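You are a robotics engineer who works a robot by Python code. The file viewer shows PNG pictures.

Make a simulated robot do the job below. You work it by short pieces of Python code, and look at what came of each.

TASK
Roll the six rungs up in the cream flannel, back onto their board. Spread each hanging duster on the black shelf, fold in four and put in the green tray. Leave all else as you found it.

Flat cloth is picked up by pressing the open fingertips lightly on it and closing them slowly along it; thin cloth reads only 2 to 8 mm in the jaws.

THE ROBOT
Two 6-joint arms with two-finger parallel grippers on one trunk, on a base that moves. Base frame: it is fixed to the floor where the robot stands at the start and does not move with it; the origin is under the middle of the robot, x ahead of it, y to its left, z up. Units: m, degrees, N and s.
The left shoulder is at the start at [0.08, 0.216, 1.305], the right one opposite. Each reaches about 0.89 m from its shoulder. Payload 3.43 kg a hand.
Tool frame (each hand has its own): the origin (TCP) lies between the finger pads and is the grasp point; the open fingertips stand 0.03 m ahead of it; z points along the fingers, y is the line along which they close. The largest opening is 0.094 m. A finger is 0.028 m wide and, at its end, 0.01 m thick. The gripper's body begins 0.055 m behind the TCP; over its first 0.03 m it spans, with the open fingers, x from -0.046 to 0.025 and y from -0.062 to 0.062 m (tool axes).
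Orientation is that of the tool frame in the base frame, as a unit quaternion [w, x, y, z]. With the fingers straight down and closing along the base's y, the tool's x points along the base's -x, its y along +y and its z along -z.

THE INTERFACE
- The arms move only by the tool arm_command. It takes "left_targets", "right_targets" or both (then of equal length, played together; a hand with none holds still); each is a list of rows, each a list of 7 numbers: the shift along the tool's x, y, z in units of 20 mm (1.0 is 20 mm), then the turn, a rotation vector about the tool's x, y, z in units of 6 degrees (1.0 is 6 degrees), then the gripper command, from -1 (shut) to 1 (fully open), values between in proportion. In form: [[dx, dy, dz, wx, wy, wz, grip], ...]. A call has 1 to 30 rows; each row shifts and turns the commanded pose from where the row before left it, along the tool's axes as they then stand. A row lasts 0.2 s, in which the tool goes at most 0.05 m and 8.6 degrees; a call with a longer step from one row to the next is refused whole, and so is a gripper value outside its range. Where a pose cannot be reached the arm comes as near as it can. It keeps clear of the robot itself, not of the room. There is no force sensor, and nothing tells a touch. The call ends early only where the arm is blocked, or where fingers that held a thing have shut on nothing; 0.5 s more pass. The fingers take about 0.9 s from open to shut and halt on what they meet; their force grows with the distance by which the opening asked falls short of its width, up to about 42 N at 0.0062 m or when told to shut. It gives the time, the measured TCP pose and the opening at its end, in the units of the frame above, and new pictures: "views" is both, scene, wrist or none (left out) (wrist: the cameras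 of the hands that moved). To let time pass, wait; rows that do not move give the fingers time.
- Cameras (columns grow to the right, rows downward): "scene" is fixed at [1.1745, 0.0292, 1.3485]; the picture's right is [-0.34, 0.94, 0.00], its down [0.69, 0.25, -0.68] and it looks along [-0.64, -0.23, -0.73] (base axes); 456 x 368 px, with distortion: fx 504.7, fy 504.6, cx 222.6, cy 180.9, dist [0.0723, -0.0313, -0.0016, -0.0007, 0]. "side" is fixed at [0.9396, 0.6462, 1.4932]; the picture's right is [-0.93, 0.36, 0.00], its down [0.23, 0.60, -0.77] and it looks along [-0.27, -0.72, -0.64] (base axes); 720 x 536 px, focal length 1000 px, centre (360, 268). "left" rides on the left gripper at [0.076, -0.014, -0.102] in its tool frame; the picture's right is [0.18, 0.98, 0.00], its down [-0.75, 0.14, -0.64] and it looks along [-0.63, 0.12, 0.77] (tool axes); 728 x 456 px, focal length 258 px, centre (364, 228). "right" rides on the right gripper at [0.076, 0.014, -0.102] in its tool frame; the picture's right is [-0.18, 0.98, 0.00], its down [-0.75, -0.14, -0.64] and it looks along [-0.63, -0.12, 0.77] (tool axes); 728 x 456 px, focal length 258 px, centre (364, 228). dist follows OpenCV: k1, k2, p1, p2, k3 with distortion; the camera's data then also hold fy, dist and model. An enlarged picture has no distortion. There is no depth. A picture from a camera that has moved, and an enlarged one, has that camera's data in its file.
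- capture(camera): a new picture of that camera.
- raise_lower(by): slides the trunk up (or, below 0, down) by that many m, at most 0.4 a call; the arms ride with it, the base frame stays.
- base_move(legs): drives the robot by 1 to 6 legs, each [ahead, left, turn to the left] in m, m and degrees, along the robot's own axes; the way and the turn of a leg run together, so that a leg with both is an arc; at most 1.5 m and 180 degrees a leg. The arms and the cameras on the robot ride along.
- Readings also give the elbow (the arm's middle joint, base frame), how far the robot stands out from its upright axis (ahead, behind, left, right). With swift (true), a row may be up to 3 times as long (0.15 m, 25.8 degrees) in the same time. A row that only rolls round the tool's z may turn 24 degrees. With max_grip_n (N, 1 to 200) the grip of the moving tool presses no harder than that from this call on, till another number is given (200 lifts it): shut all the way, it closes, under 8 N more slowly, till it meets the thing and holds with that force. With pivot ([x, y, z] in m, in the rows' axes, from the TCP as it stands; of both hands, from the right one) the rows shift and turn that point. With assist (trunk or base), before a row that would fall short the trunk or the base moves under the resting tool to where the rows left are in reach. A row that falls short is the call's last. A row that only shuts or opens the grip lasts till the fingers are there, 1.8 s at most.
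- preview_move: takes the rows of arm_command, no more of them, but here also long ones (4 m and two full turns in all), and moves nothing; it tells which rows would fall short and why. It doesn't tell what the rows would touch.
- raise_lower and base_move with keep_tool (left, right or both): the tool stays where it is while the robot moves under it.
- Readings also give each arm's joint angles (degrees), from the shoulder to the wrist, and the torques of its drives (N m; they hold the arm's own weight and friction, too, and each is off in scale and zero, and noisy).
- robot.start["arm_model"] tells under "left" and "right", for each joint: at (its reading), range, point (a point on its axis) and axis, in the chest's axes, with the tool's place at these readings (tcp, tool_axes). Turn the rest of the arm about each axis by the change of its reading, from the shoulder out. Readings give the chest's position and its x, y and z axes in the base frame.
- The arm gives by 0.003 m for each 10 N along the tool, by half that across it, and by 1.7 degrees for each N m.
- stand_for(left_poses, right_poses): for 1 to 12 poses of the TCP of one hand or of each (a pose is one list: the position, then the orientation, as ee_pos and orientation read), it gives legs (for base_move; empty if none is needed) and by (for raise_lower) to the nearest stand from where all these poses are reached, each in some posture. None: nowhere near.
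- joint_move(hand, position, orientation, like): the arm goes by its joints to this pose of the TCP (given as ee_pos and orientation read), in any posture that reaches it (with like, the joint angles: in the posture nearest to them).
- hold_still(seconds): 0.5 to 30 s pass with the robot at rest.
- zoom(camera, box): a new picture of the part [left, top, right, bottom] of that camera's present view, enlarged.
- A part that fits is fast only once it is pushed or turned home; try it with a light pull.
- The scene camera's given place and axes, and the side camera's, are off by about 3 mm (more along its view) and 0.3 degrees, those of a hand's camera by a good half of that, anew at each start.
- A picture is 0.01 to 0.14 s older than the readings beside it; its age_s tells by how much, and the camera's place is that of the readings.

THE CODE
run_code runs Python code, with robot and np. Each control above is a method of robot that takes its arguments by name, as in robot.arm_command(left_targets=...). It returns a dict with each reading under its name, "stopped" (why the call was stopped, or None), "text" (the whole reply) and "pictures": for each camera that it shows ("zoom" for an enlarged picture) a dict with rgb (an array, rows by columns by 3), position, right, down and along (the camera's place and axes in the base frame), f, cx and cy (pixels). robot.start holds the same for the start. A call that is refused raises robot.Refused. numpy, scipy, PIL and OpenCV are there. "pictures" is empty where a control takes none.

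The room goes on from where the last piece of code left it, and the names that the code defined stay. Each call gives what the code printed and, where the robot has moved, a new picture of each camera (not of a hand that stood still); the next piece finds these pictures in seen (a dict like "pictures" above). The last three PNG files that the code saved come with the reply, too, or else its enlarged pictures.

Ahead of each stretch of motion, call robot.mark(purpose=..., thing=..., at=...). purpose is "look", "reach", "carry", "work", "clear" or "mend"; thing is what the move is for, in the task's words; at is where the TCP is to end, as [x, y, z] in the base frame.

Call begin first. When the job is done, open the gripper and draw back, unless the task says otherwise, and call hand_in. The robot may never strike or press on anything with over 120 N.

Request:
begin()

```text
The code runs in /workdir/runs/start0.
time: 0.0
left_ee_pos: [0.4538, 0.0798, 0.8448]
left_orientation: [0.0, 0.0, 1.0, 0.0]
left_gripper_width: 0.094
left_joint angles: [-20.0, 8.9, 0.0, 105.4, 0.0, -114.3, 19.9]
left_joint torques: [-0.23, 10.72, -0.02, 7.26, 0.0, -0.09, -0.12]
left_elbow: [0.167, 0.184, 0.953]
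right_ee_pos: [0.4703, -0.431, 0.8381]
right_orientation: [0.0, 0.0, 1.0, 0.0]
right_gripper_width: 0.094
right_joint angles: [28.9, 15.9, 0.0, 94.6, 0.0, -110.5, -28.9]
right_joint torques: [-0.78, 9.66, -1.29, 9.06, 0.24, -0.03, 0.11]
right_elbow: [0.198, -0.281, 0.967]
trunk travel left (down, up): [-0.636, 0.204]
robot x, y, heading: [-0.0, -0.0008, -0.2]
stands out: [0.52, 0.33, 0.3, 0.49]
chest position: [0.0003, -0.0001, 1.3049]
chest axes: [[1.0, 0.0, -0.0002], [0.0, 1.0, 0.0001], [0.0002, -0.0001, 1.0]]
at 0 s; pictures: scene, right, left, side
```

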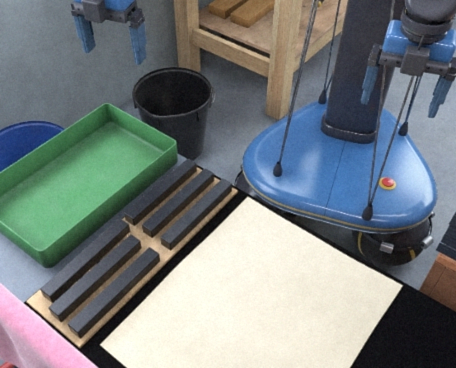

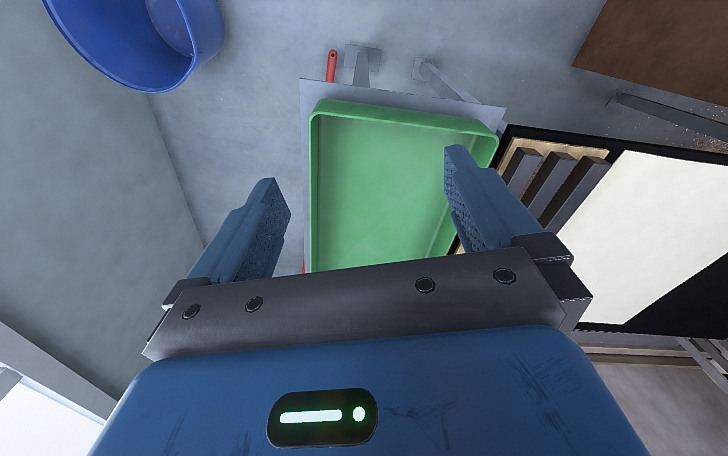

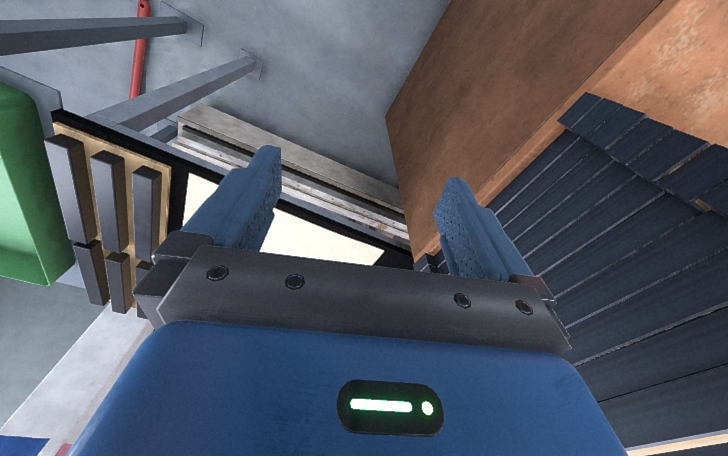

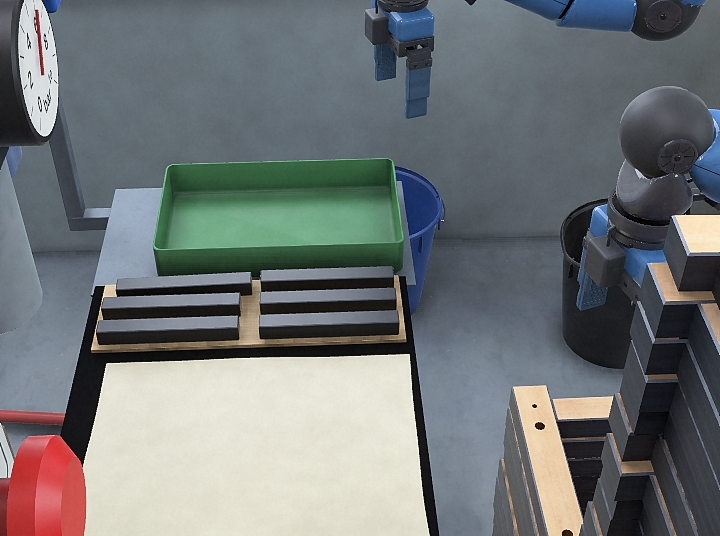

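```python
import json
from PIL import Image
print(robot.start.keys())
print(robot.start['arm_model'])
for k,v in robot.start['pictures'].items():
    print(k, {a:b for a,b in v.items() if a!='rgb'})
print([m for m in dir(robot) if not m.startswith('_')])
for k in ['scene','side']:
    im=Image.fromarray(robot.start['pictures'][k]['rgb'])
    im.resize((im.width*2,im.height*2),Image.LANCZOS).save(f'{k}0.png')
```

```text
dict_keys(['stopped', 'text', 'time', 'left_ee_pos', 'left_orientation', 'left_gripper_width', 'left_joint angles', 'left_joint torques', 'left_elbow', 'right_ee_pos', 'right_orientation', 'right_gripper_width', 'right_joint angles', 'right_joint torques', 'right_elbow', 'trunk travel left (down, up)', 'robot x, y, heading', 'stands out', 'chest position', 'chest axes', 'pictures', 'arm_model'])
{'left': {'at': [-19.96, 8.94, 0.0, 105.43, 0.0, -114.33, 19.94], 'range': [[-107.0, 107.0], [-66.0, 124.0], [0.0, 0.0], [2.0, 147.0], [-164.0, 164.0], [-115.0, 115.0], [-172.0, 172.0]], 'point': [[0.0797, 0.2157, 0.1021], [0.0797, 0.2157, 0.0002], [0.0956, 0.21, -0.1072], [0.1671, 0.184, -0.3521], [0.2684, 0.1472, -0.3438], [0.4533, 0.08, -0.2547], [0.4534, 0.08, -0.3247]], 'axis': [[-0.0002, 0.0001, 1.0], [-0.3414, -0.9399, 0.0], [0.0, 0.0, 0.0], [-0.3414, -0.9399, 0.0], [-0.8561, 0.3109, -0.4128], [-0.3414, -0.9399, 0.0], [-0.0009, 0.0003, 1.0]], 'slides': [False, False, False, False, False, False, False], 'tcp': [0.4535, 0.08, -0.4597], 'tool_axes': [[-1.0, 0.0004, -0.0009], [0.0004, 1.0, -0.0003], [0.0009, -0.0003, -1.0]]}, 'right': {'at': [28.89, 15.94, 0.0, 94.58, 0.0, -110.5, -28.91], 'range': [[-107.0, 107.0], [-66.0, 124.0], [0.0, 0.0], [2.0, 147.0], [-164.0, 164.0], [-115.0, 115.0], [-172.0, 172.0]], 'point': [[0.0797, -0.2155, 0.1021], [0.0797, -0.2155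, 0.0002], [0.1059, -0.23, -0.1043], [0.1981, -0.2809, -0.3381], [0.2928, -0.3331, -0.3371], [0.4699, -0.4308, -0.2613], [0.4699, -0.4308, -0.3313]], 'axis': [[0.0002, -0.0001, -1.0], [-0.4832, -0.8755, 0.0], [0.0, 0.0, 0.0], [-0.4832, -0.8755, 0.0], [0.8199, -0.4525, 0.3508], [-0.4832, -0.8755, 0.0], [0.0005, -0.0002, -1.0]], 'slides': [False, False, False, False, False, False, False], 'tcp': [0.47, -0.4309, -0.4663], 'tool_axes': [[-1.0, -0.0002, -0.0005], [-0.0002, 1.0, -0.0002], [0.0005, -0.0002, -1.0]]}}
scene {'position': array([1.1745, 0.0292, 1.3485]), 'right': array([-0.3362,  0.9418,  0.    ]), 'down': array([ 0.6915,  0.2468, -0.6789]), 'along': array([-0.6394, -0.2282, -0.7343]), 'f': 504.7, 'cx': 222.6, 'cy': 180.9, 'fy': 504.6, 'dist': array([ 0.0723, -0.0313, -0.0016, -0.0007,  0.    ]), 'model': 'radial', 'age_s': 0.083}
right {'position': array([ 0.3946, -0.4169,  0.9419]), 'right': array([1.840e-01, 9.829e-01, 6.000e-04]), 'down': array([ 0.7527, -0.1412,  0.6431]), 'along': array([ 0.6321, -0.1178, -0.7659]), 'f': 257.6, 'cx': 364.0, 'cy': 228.0, 'age_s': 0.106}
left {'position': array([0.3779, 0.0663, 0.9482]), 'right': array([-1.833e-01,  9.831e-01, -2.000e-04]), 'down': array([0.7527, 0.1404, 0.6433]), 'along': array([ 0.6324,  0.1178, -0.7656]), 'f': 257.6, 'cx': 364.0, 'cy': 228.0, 'age_s': 0.083}
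side {'position': array([0.9396, 0.6462, 1.4932]), 'right': array([-0.9337,  0.3581,  0.    ]), 'down': array([ 0.23  ,  0.5996, -0.7665]), 'along': array([-0.2745, -0.7157, -0.6422]), 'f': 1000.2, 'cx': 360.0, 'cy': 268.0, 'age_s': 0.078}
['Refused', 'start']
at 0 s; pictures: scene0.png, side0.png
```

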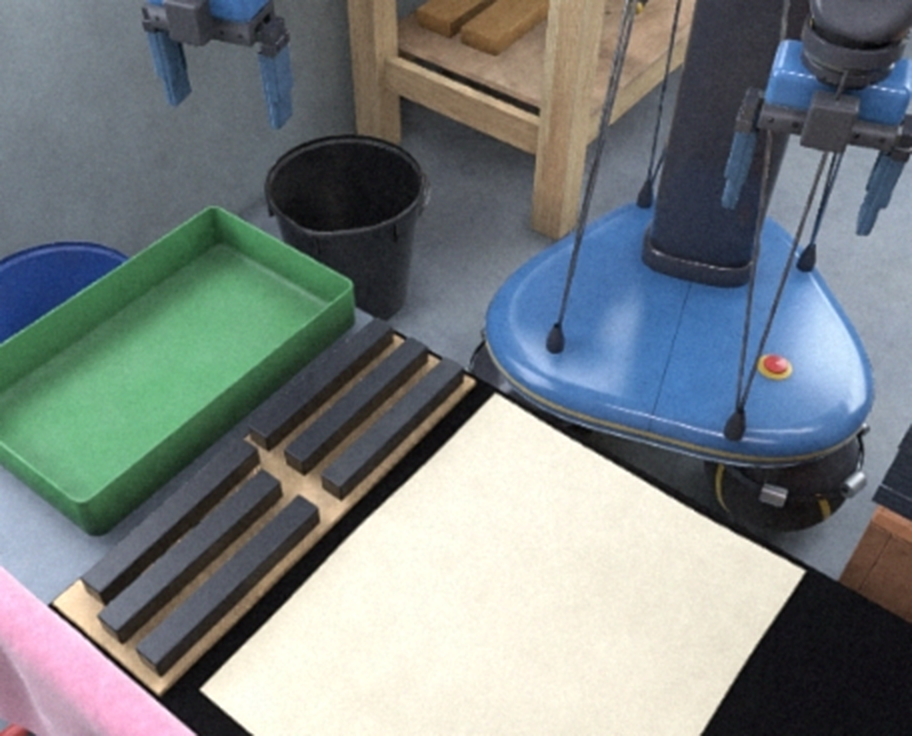

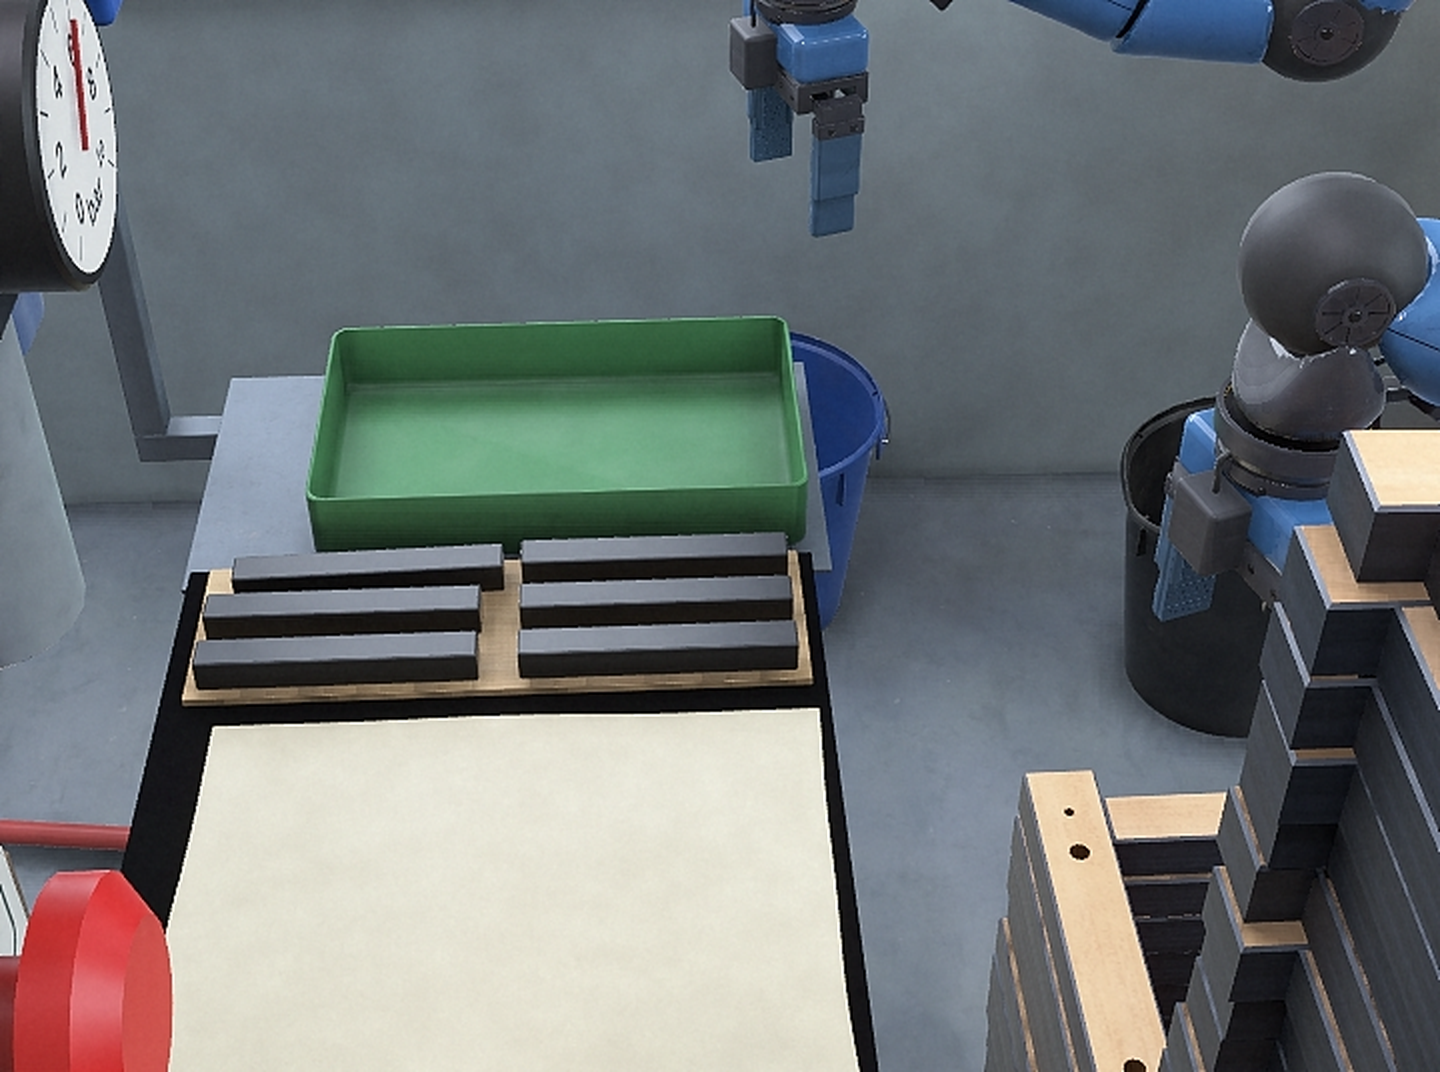

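```python
import cv2
np.set_printoptions(precision=4,suppress=True,linewidth=160)
P0=robot.start['pictures']
def ray(c,u,v):
    if c.get('dist') is not None and np.any(np.array(c['dist'])!=0):
        K=np.array([[c['f'],0,c['cx']],[0,c.get('fy',c['f']),c['cy']],[0,0,1]])
        x,y=cv2.undistortPoints(np.array([[[u,v]]],float),K,np.array(c['dist'],float))[0,0]
    else:
        x,y=(u-c['cx'])/c['f'],(v-c['cy'])/c.get('fy',c['f'])
    d=np.array(c['along'])+x*np.array(c['right'])+y*np.array(c['down'])
    return np.array(c['position']),d/np.linalg.norm(d)
def onz(c,u,v,z):
    o,d=ray(c,u,v); return o+d*(z-o[2])/d[2]
def tri(*obs):
    A=np.zeros((3,3));b=np.zeros(3);R=[]
    for c,u,v in obs:
        o,d=ray(c,u,v);M=np.eye(3)-np.outer(d,d);A+=M;b+=M@o;R.append((o,M))
    p=np.linalg.solve(A,b)
    return p,[round(float(np.linalg.norm(M@(p-o))),4) for o,M in R]
def proj(c,p):
    p=np.atleast_2d(np.array(p,float))-np.array(c['position'])
    X=np.stack([p@np.array(c['right']),p@np.array(c['down']),p@np.array(c['along'])],1)
    x,y=X[:,0]/X[:,2],X[:,1]/X[:,2]
    if c.get('dist') is not None:
        k1,k2,p1,p2,k3=c['dist'];r2=x*x+y*y;s=1+k1*r2+k2*r2**2+k3*r2**3
        x,y=x*s+2*p1*x*y+p2*(r2+2*x*x),y*s+p1*(r2+2*y*y)+2*p2*x*y
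    return np.stack([c['cx']+c['f']*x,c['cy']+c.get('fy',c['f'])*y],1).squeeze()
S,D=P0['scene'],P0['side']
for n,a,b in [('fl nr',(495,392),(820,709)),('fl fr',(202,690),(213,727)),('board nr',(475,380),(813,681)),('board far',(161,692),(183,700)),('tray',(216,208),(785,318)),('tray2',(352,283),(806,480)),('tray3',(84,502),(309,497))]:
    print(n,tri((S,a[0]/2,a[1]/2),(D,b[0]/2,b[1]/2)))
z1=robot.zoom(camera='scene',box=[0,220,180,368])
z2=robot.zoom(camera='side',box=[0,0,240,240])
z3=robot.zoom(camera='left',box=[0,300,240,456])
```

```text
fl nr (array([ 0.575 , -0.1353,  0.6362]), [0.0002, 0.0002])
fl fr (array([ 0.9216, -0.2507,  0.6357]), [0.0013, 0.0013])
board nr (array([ 0.5705, -0.1565,  0.6395]), [0.0006, 0.0006])
board far (array([ 0.9343, -0.2762,  0.6396]), [0.001, 0.001])
tray (array([ 0.4546, -0.4859,  0.6698]), [0.0013, 0.0013])
tray2 (array([ 0.5143, -0.304 ,  0.6701]), [0.0006, 0.0006])
tray3 (array([ 0.8258, -0.4036,  0.6705]), [0.0006, 0.0006])
at 0 s; pictures: 002_zoom.png, 003_zoom.png, 004_zoom.png
```

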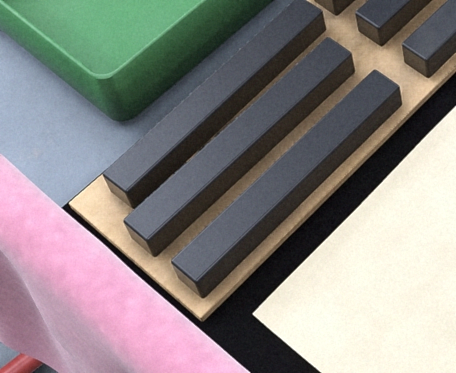

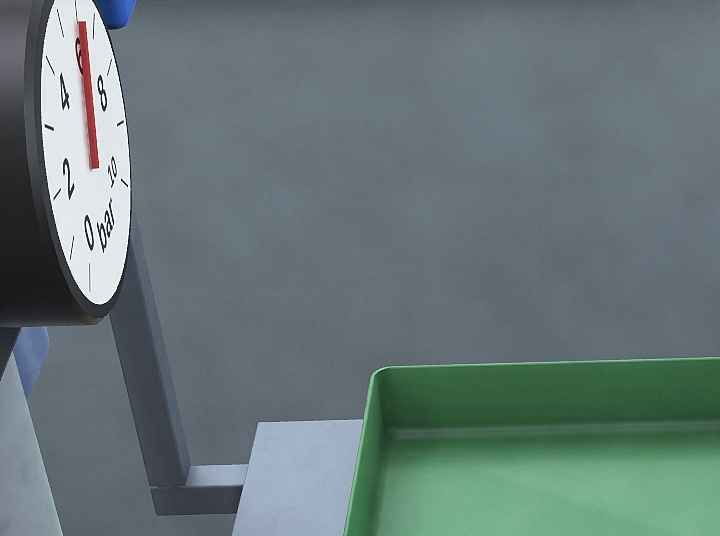

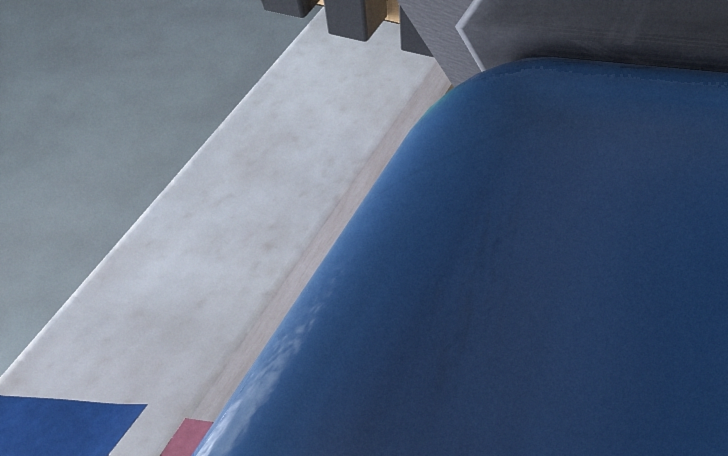

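```python
TH=np.radians(-18.2)
eu=np.array([np.cos(TH),np.sin(TH),0]);ev=np.array([-np.sin(TH),np.cos(TH),0]);ez=np.array([0,0,1.])
def W(u,v,z): return u*eu+v*ev+z*ez
def UV(p): p=np.array(p); return np.array([p@eu,p@ev,p[2]])
def ortho(c,z,u0=0.45,u1=1.2,v0=-0.4,v1=0.75,res=0.001,grid=0.05):
    us=np.arange(u1,u0,-res);vs=np.arange(v1,v0,-res)
    U,V=np.meshgrid(us,vs,indexing='ij')
    pts=U[...,None]*eu+V[...,None]*ev+z*ez
    q=proj(c,pts.reshape(-1,3)).reshape(len(us),len(vs),2).astype(np.float32)
    front=((pts-np.array(c['position']))@np.array(c['along']))>0.01
    q[~front]=-10
    im=cv2.remap(np.ascontiguousarray(c['rgb']),q[...,0],q[...,1],cv2.INTER_CUBIC)
    if grid:
        for u in np.arange(np.ceil(u0/grid)*grid,u1,grid):
            r=int(round((u1-u)/res));
            if 0<=r<im.shape[0]:
                im[r,::4]=(255,0,0);cv2.putText(im,f'{u:.2f}',(2,r-2),0,0.4,(255,255,0),1)
        for v in np.arange(np.ceil(v0/grid)*grid,v1,grid):
            r=int(round((v1-v)/res));
            if 0<=r<im.shape[1]:
                im[::4,r]=(255,0,0);cv2.putText(im,f'{v:.2f}',(r+1,12),0,0.35,(255,255,0),1)
    return im
def save(im,n): Image.fromarray(im).save(n)
save(ortho(S,0.635),'o_scene.png');save(ortho(D,0.635),'o_side.png');save(ortho(P0['right'],0.635),'o_right.png')
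print(UV(robot.start['left_ee_pos']),UV(robot.start['right_ee_pos']))
```

```text
[0.4062 0.2175 0.8448] [ 0.5814 -0.2625  0.8381]
at 0 s; pictures: o_scene.png, o_side.png, o_right.png
```

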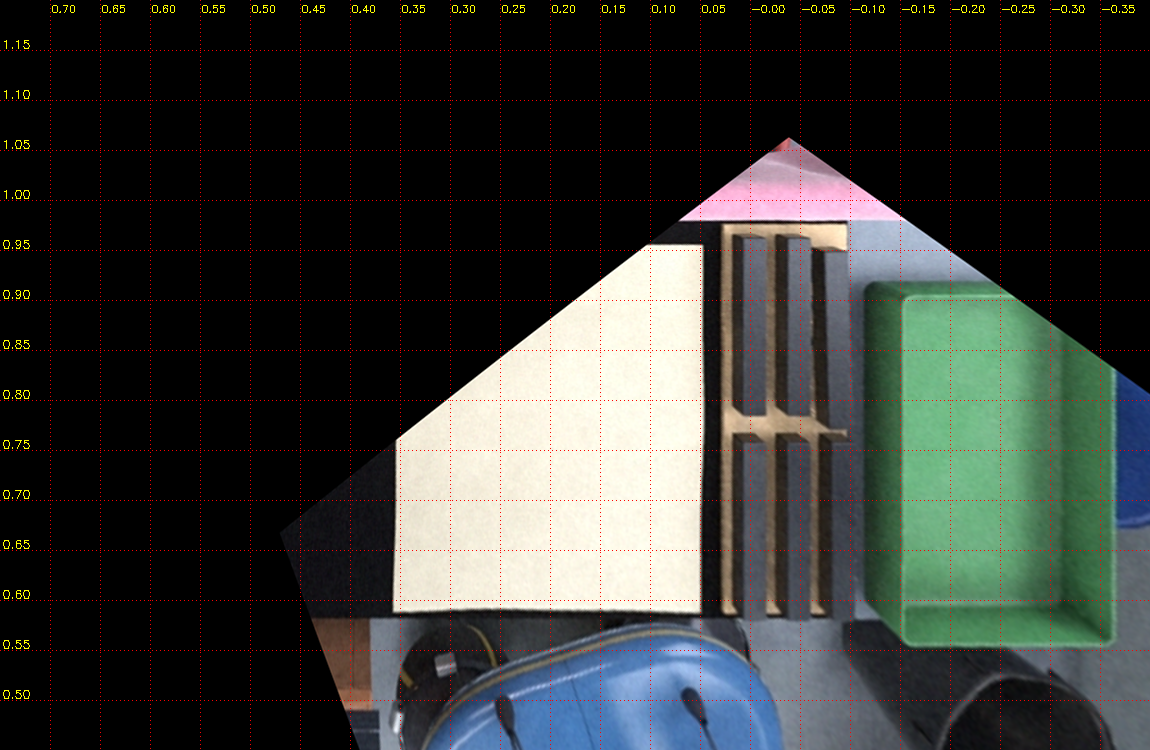

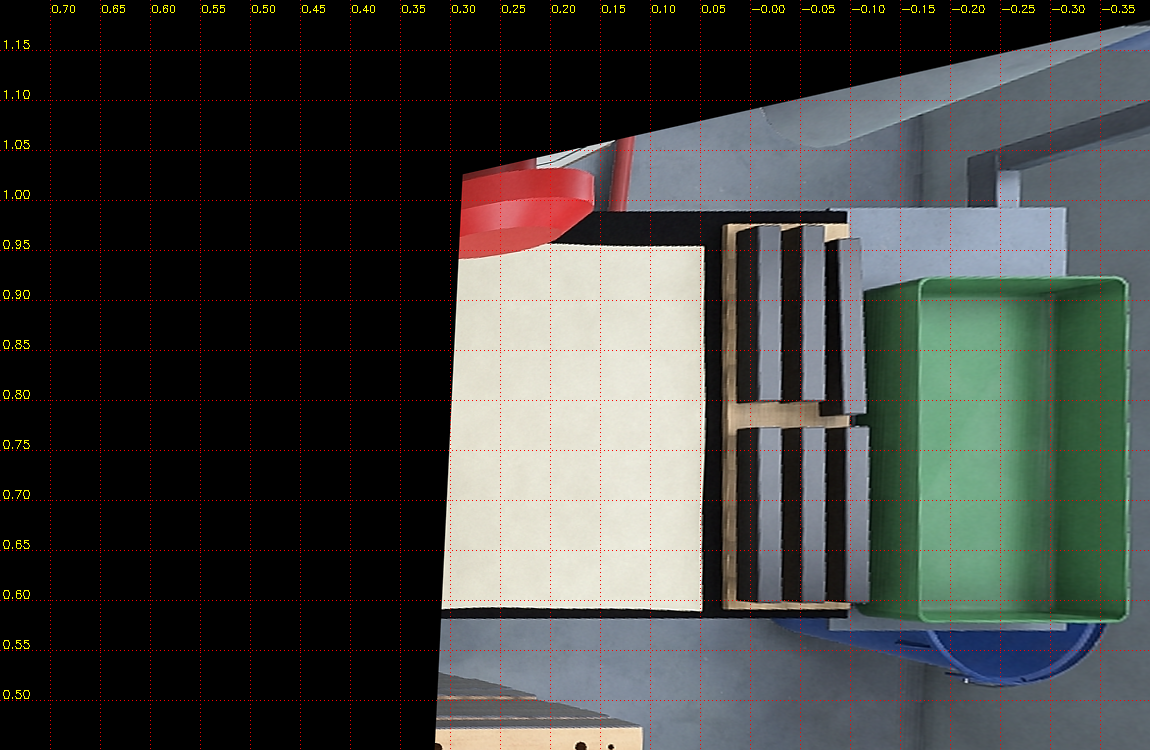

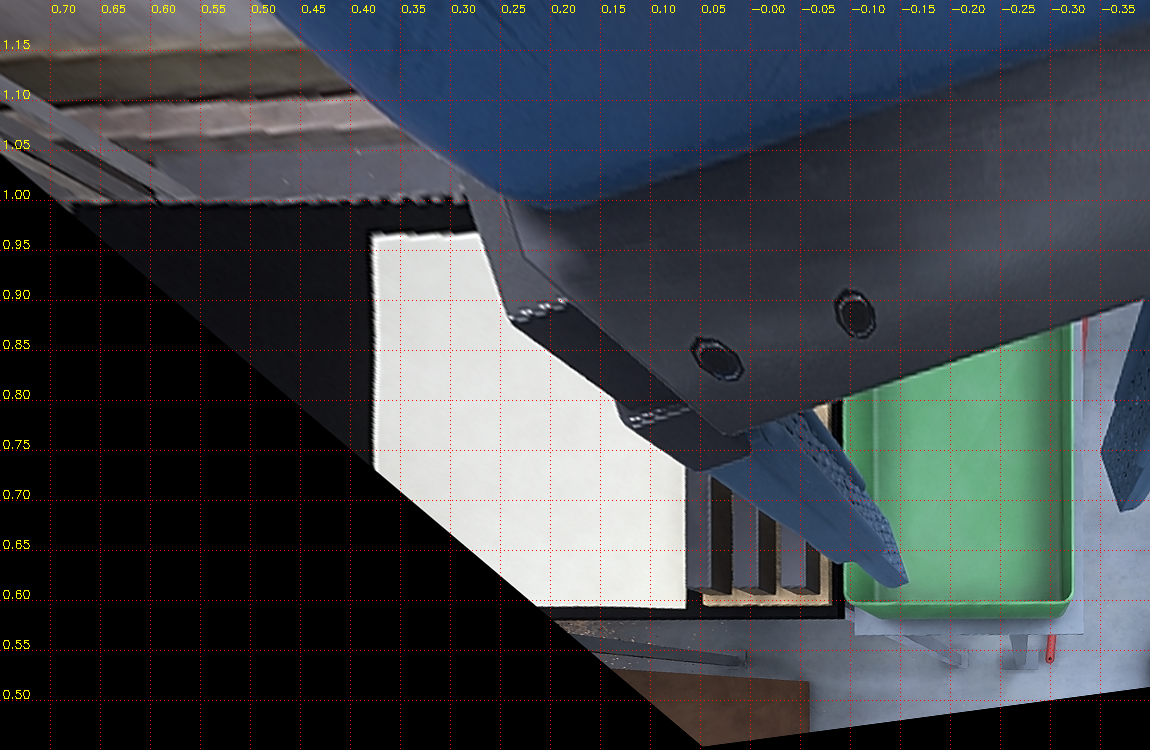

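```python
def up(c,n,s=2):
    im=Image.fromarray(c['rgb'][::-1,::-1]); im.resize((im.width*s,im.height*s),Image.LANCZOS).save(n)
up(P0['left'],'l.png');up(P0['right'],'r.png')
z=robot.zoom(camera='side',box=[420,180,720,536])
save(z['pictures']['zoom']['rgb'],'z.png')
print(z['text'])
```

```text
1.51 times; it has an f, cx and cy of its own
at 0 s; pictures: l.png, r.png, z.png
```

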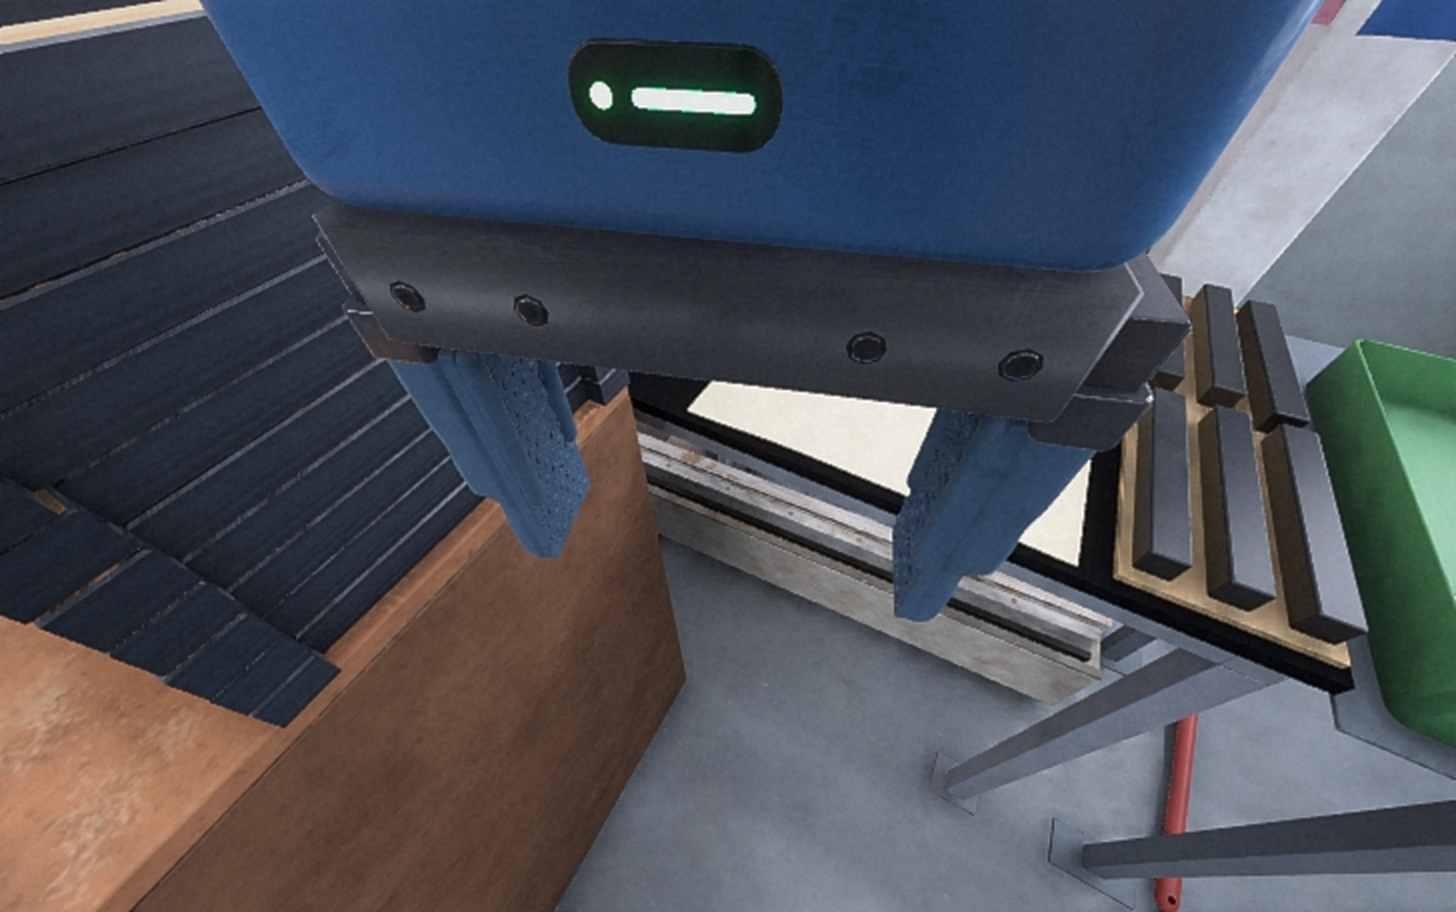

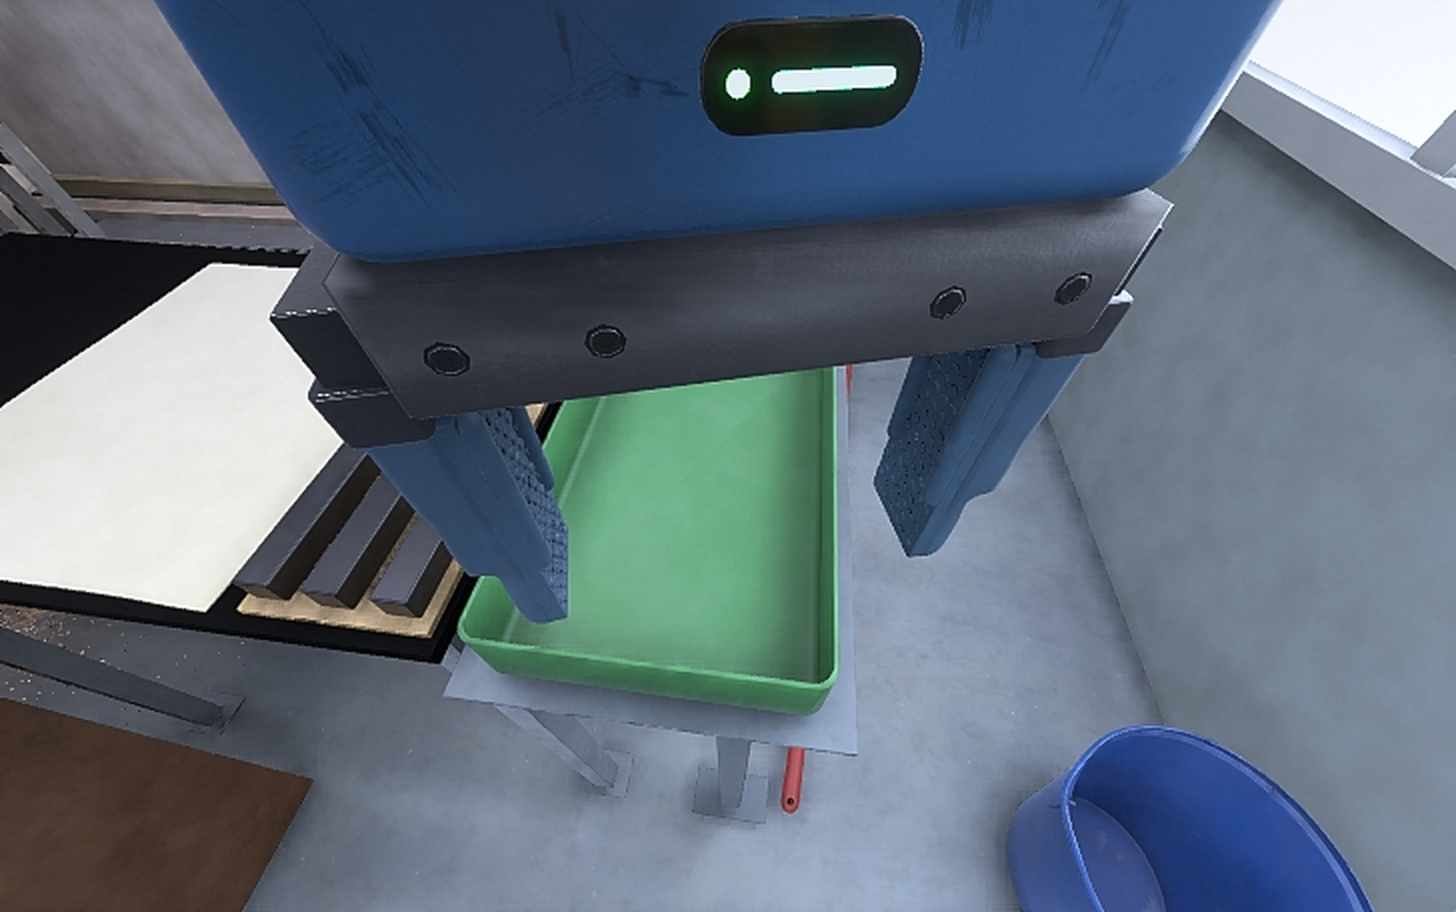

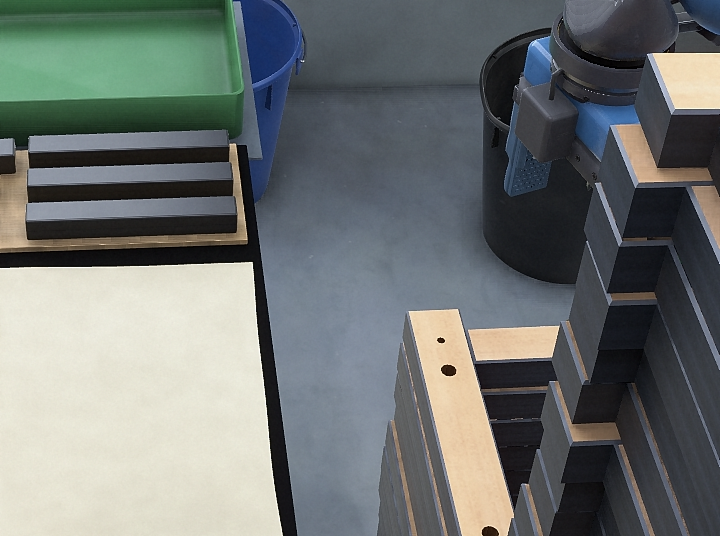

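```python
L0,R0=P0['left'],P0['right']
def U2(U,V): return (728-U/2-0.5,456-V/2-0.5)
print('cab floor corner',UV(onz(L0,*U2(686,680),0)),UV(onz(R0,*U2(312,779),0)))
print('cab floor edge',UV(onz(L0,*U2(556,911),0)),UV(onz(R0,*U2(244,911),0)),UV(onz(R0,*U2(0,700),0)))
for z in [0.6,0.65,0.7,0.75]:
    print('cab top',z,UV(onz(L0,*U2(632,392),z)),UV(onz(L0,*U2(130,911),z)),UV(onz(S,840/2,578/2,z)),UV(onz(S,878/2,505/2,z)))
print('wall',UV(onz(R0,*U2(1047,420),0)),UV(onz(R0,*U2(1160,720),0)),UV(onz(D,900/2,478/2,0)))
print('legs',UV(onz(L0,*U2(955,785),0)),UV(onz(L0,*U2(1085,860),0)),UV(onz(R0,*U2(610,778),0)),UV(onz(R0,*U2(730,800),0)),UV(onz(R0,*U2(222,712),0)))
print('bucket',[UV(onz(R0,*U2(*p),0.28)) for p in [(1150,727),(1065,810),(1370,911)]])
print('rails on floor',[UV(onz(L0,*U2(*p),0.)) for p in [(1050,700),(660,535)]])
for v in [0.35,0.4,0.45,0.5]:
    out=[]
    for px in [(1025,772),(1093,770),(1345,432),(1293,527)]:
        o,d=ray(D,px[0]/2,px[1]/2);t=(v-o@ev)/(d@ev);out.append(UV(o+t*d))
    print(v,out)
# tri flannel corner with left cam
print(tri((S,805/2,572/2),(L0,*U2(688,411))))
for a,b,c in [((495,392),(820,709),(1079,564))]:
    print(tri((S,a[0]/2,a[1]/2),(D,b[0]/2,b[1]/2),(L0,*U2(*c))))
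print('blue duster corner ray',[UV(x) for x in ray(L0,48.5,433.5)],'pink',[UV(x) for x in ray(L0,61.5,438)])
print('scene pink edge rays',[UV(x) for x in ray(S,0,284)],[UV(x) for x in ray(S,97,367)])
```

```text
cab floor corner [0.549  0.3788 0.    ] [0.548  0.3878 0.    ]
cab floor edge [0.2035 0.3758 0.    ] [ 0.3931  0.3803 -0.    ] [ 0.584   0.9904 -0.    ]
cab top 0.6 [0.6208 0.4426 0.6   ] [0.185  0.4416 0.6   ] [0.5523 0.3813 0.6   ] [0.4619 0.3778 0.6   ]
cab top 0.65 [0.5802 0.4051 0.65  ] [0.207  0.4042 0.65  ] [0.5893 0.3822 0.65  ] [0.505 0.379 0.65 ]
cab top 0.7 [0.5396 0.3675 0.7   ] [0.229  0.3667 0.7   ] [0.6263 0.3831 0.7   ] [0.548  0.3801 0.7   ]
cab top 0.75 [0.4991 0.3299 0.75  ] [0.2511 0.3293 0.75  ] [0.6634 0.384  0.75  ] [0.5911 0.3812 0.75  ]
wall [ 1.51   -0.9549 -0.    ] [ 0.8123 -0.9591  0.    ] [ 0.3824 -0.9709  0.    ]
legs [ 0.6177 -0.0723  0.    ] [ 0.6148 -0.2586 -0.    ] [ 0.6109 -0.0735  0.    ] [ 0.6072 -0.2632  0.    ] [ 0.6169  0.6003 -0.    ]
bucket [array([ 0.7116, -0.7406,  0.28  ]), array([ 0.615, -0.62 ,  0.28 ]), array([ 0.5697, -0.8877,  0.28  ])]
rails on floor [array([ 0.8219, -0.1866,  0.    ]), array([0.7734, 0.5822, 0.    ])]
0.35 [array([0.539, 0.35 , 0.895]), array([0.511 , 0.35  , 0.8947]), array([0.4412, 0.35  , 1.0649]), array([0.4518, 0.35  , 1.0214])]
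0.4 [array([0.5526, 0.4   , 0.9486]), array([0.5271, 0.4   , 0.9484]), array([0.4636, 0.4   , 1.1033]), array([0.4733, 0.4   , 1.0638])]
0.45 [array([0.5662, 0.45  , 1.0023]), array([0.5433, 0.45  , 1.0021]), array([0.486 , 0.45  , 1.1417]), array([0.4947, 0.45  , 1.1061])]
0.5 [array([0.5799, 0.5   , 1.056 ]), array([0.5594, 0.5   , 1.0558]), array([0.5084, 0.5   , 1.1802]), array([0.5161, 0.5   , 1.1484])]
(array([0.6751, 0.1552, 0.6388]), [0.0, 0.0])
(array([ 0.5793, -0.1319,  0.6421]), [0.0021, 0.0026, 0.0016])
blue duster corner ray [array([0.3383, 0.181 , 0.9482]), array([ 0.9535, -0.2656, -0.1424])] pink [array([0.3383, 0.181 , 0.9482]), array([ 0.9608, -0.2405, -0.1381])]
scene pink edge rays [array([1.1066, 0.3946, 1.3485]), array([-0.1377, -0.6031, -0.7857])] [array([1.1066, 0.3946, 1.3485]), array([-0.1591, -0.4085, -0.8988])]
at 0 s; pictures: none, as the robot has not moved
```

```python
pts={'Lfront':(858,410),'front':(650,438),'Rfront':(490,335),'Rfront2':(520,385),'Lfront2':(790,462),'Lside':(872,385),'wireL':(735,436),'wireR':(555,350),'wireRb':(645,203),'wireLb':(806,266),'colL':(745,283),'colR':(650,265)}
for z in [0.2,0.25,0.3]:
    print(z,{k:np.round(onz(S,p[0]/2,p[1]/2,z)[:2],3).tolist() for k,p in pts.items()})
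print('wheel',[np.round(onz(S,p[0]/2,p[1]/2,0.09),3) for p in [(790,530),(862,470),(720,490),(470,365)]])
za=robot.zoom(camera='side',box=[80,240,260,374])['pictures']['zoom']
zb=robot.zoom(camera='side',box=[240,240,420,374])['pictures']['zoom']
zc=robot.zoom(camera='scene',box=[110,145,260,266])['pictures']['zoom']
def sv(c,n,s=2):
    im=Image.fromarray(c['rgb']); im.resize((int(im.width*s),int(im.height*s)),Image.LANCZOS).save(n)
sv(za,'za.png');sv(zb,'zb.png');sv(zc,'zc.png',3)
```

```text
0.2 {'Lfront': [0.062, 0.276], 'front': [0.216, 0.001], 'Rfront': [0.096, -0.28], 'Rfront2': [0.181, -0.205], 'Lfront2': [0.193, 0.195], 'Lside': [0.004, 0.292], 'wireL': [0.171, 0.115], 'wireR': [0.093, -0.174], 'wireRb': [-0.314, -0.119], 'wireLb': [-0.236, 0.17], 'colL': [-0.16, 0.081], 'colR': [-0.152, -0.076]}
0.25 {'Lfront': [0.11, 0.265], 'front': [0.258, 0.003], 'Rfront': [0.143, -0.267], 'Rfront2': [0.225, -0.195], 'Lfront2': [0.235, 0.188], 'Lside': [0.055, 0.28], 'wireL': [0.215, 0.112], 'wireR': [0.14, -0.165], 'wireRb': [-0.249, -0.113], 'wireLb': [-0.174, 0.164], 'colL': [-0.102, 0.079], 'colR': [-0.095, -0.071]}
0.3 {'Lfront': [0.159, 0.255], 'front': [0.3, 0.004], 'Rfront': [0.19, -0.253], 'Rfront2': [0.268, -0.184], 'Lfront2': [0.278, 0.18], 'Lside': [0.106, 0.269], 'wireL': [0.259, 0.108], 'wireR': [0.187, -0.157], 'wireRb': [-0.184, -0.106], 'wireLb': [-0.113, 0.158], 'colL': [-0.044, 0.076], 'colR': [-0.037, -0.067]}
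wheel [array([0.225, 0.225, 0.09 ]), array([0.077, 0.314, 0.09 ]), array([0.188, 0.118, 0.09 ]), array([ 0.071, -0.32 ,  0.09 ])]
at 0 s; pictures: za.png, zb.png, zc.png
```

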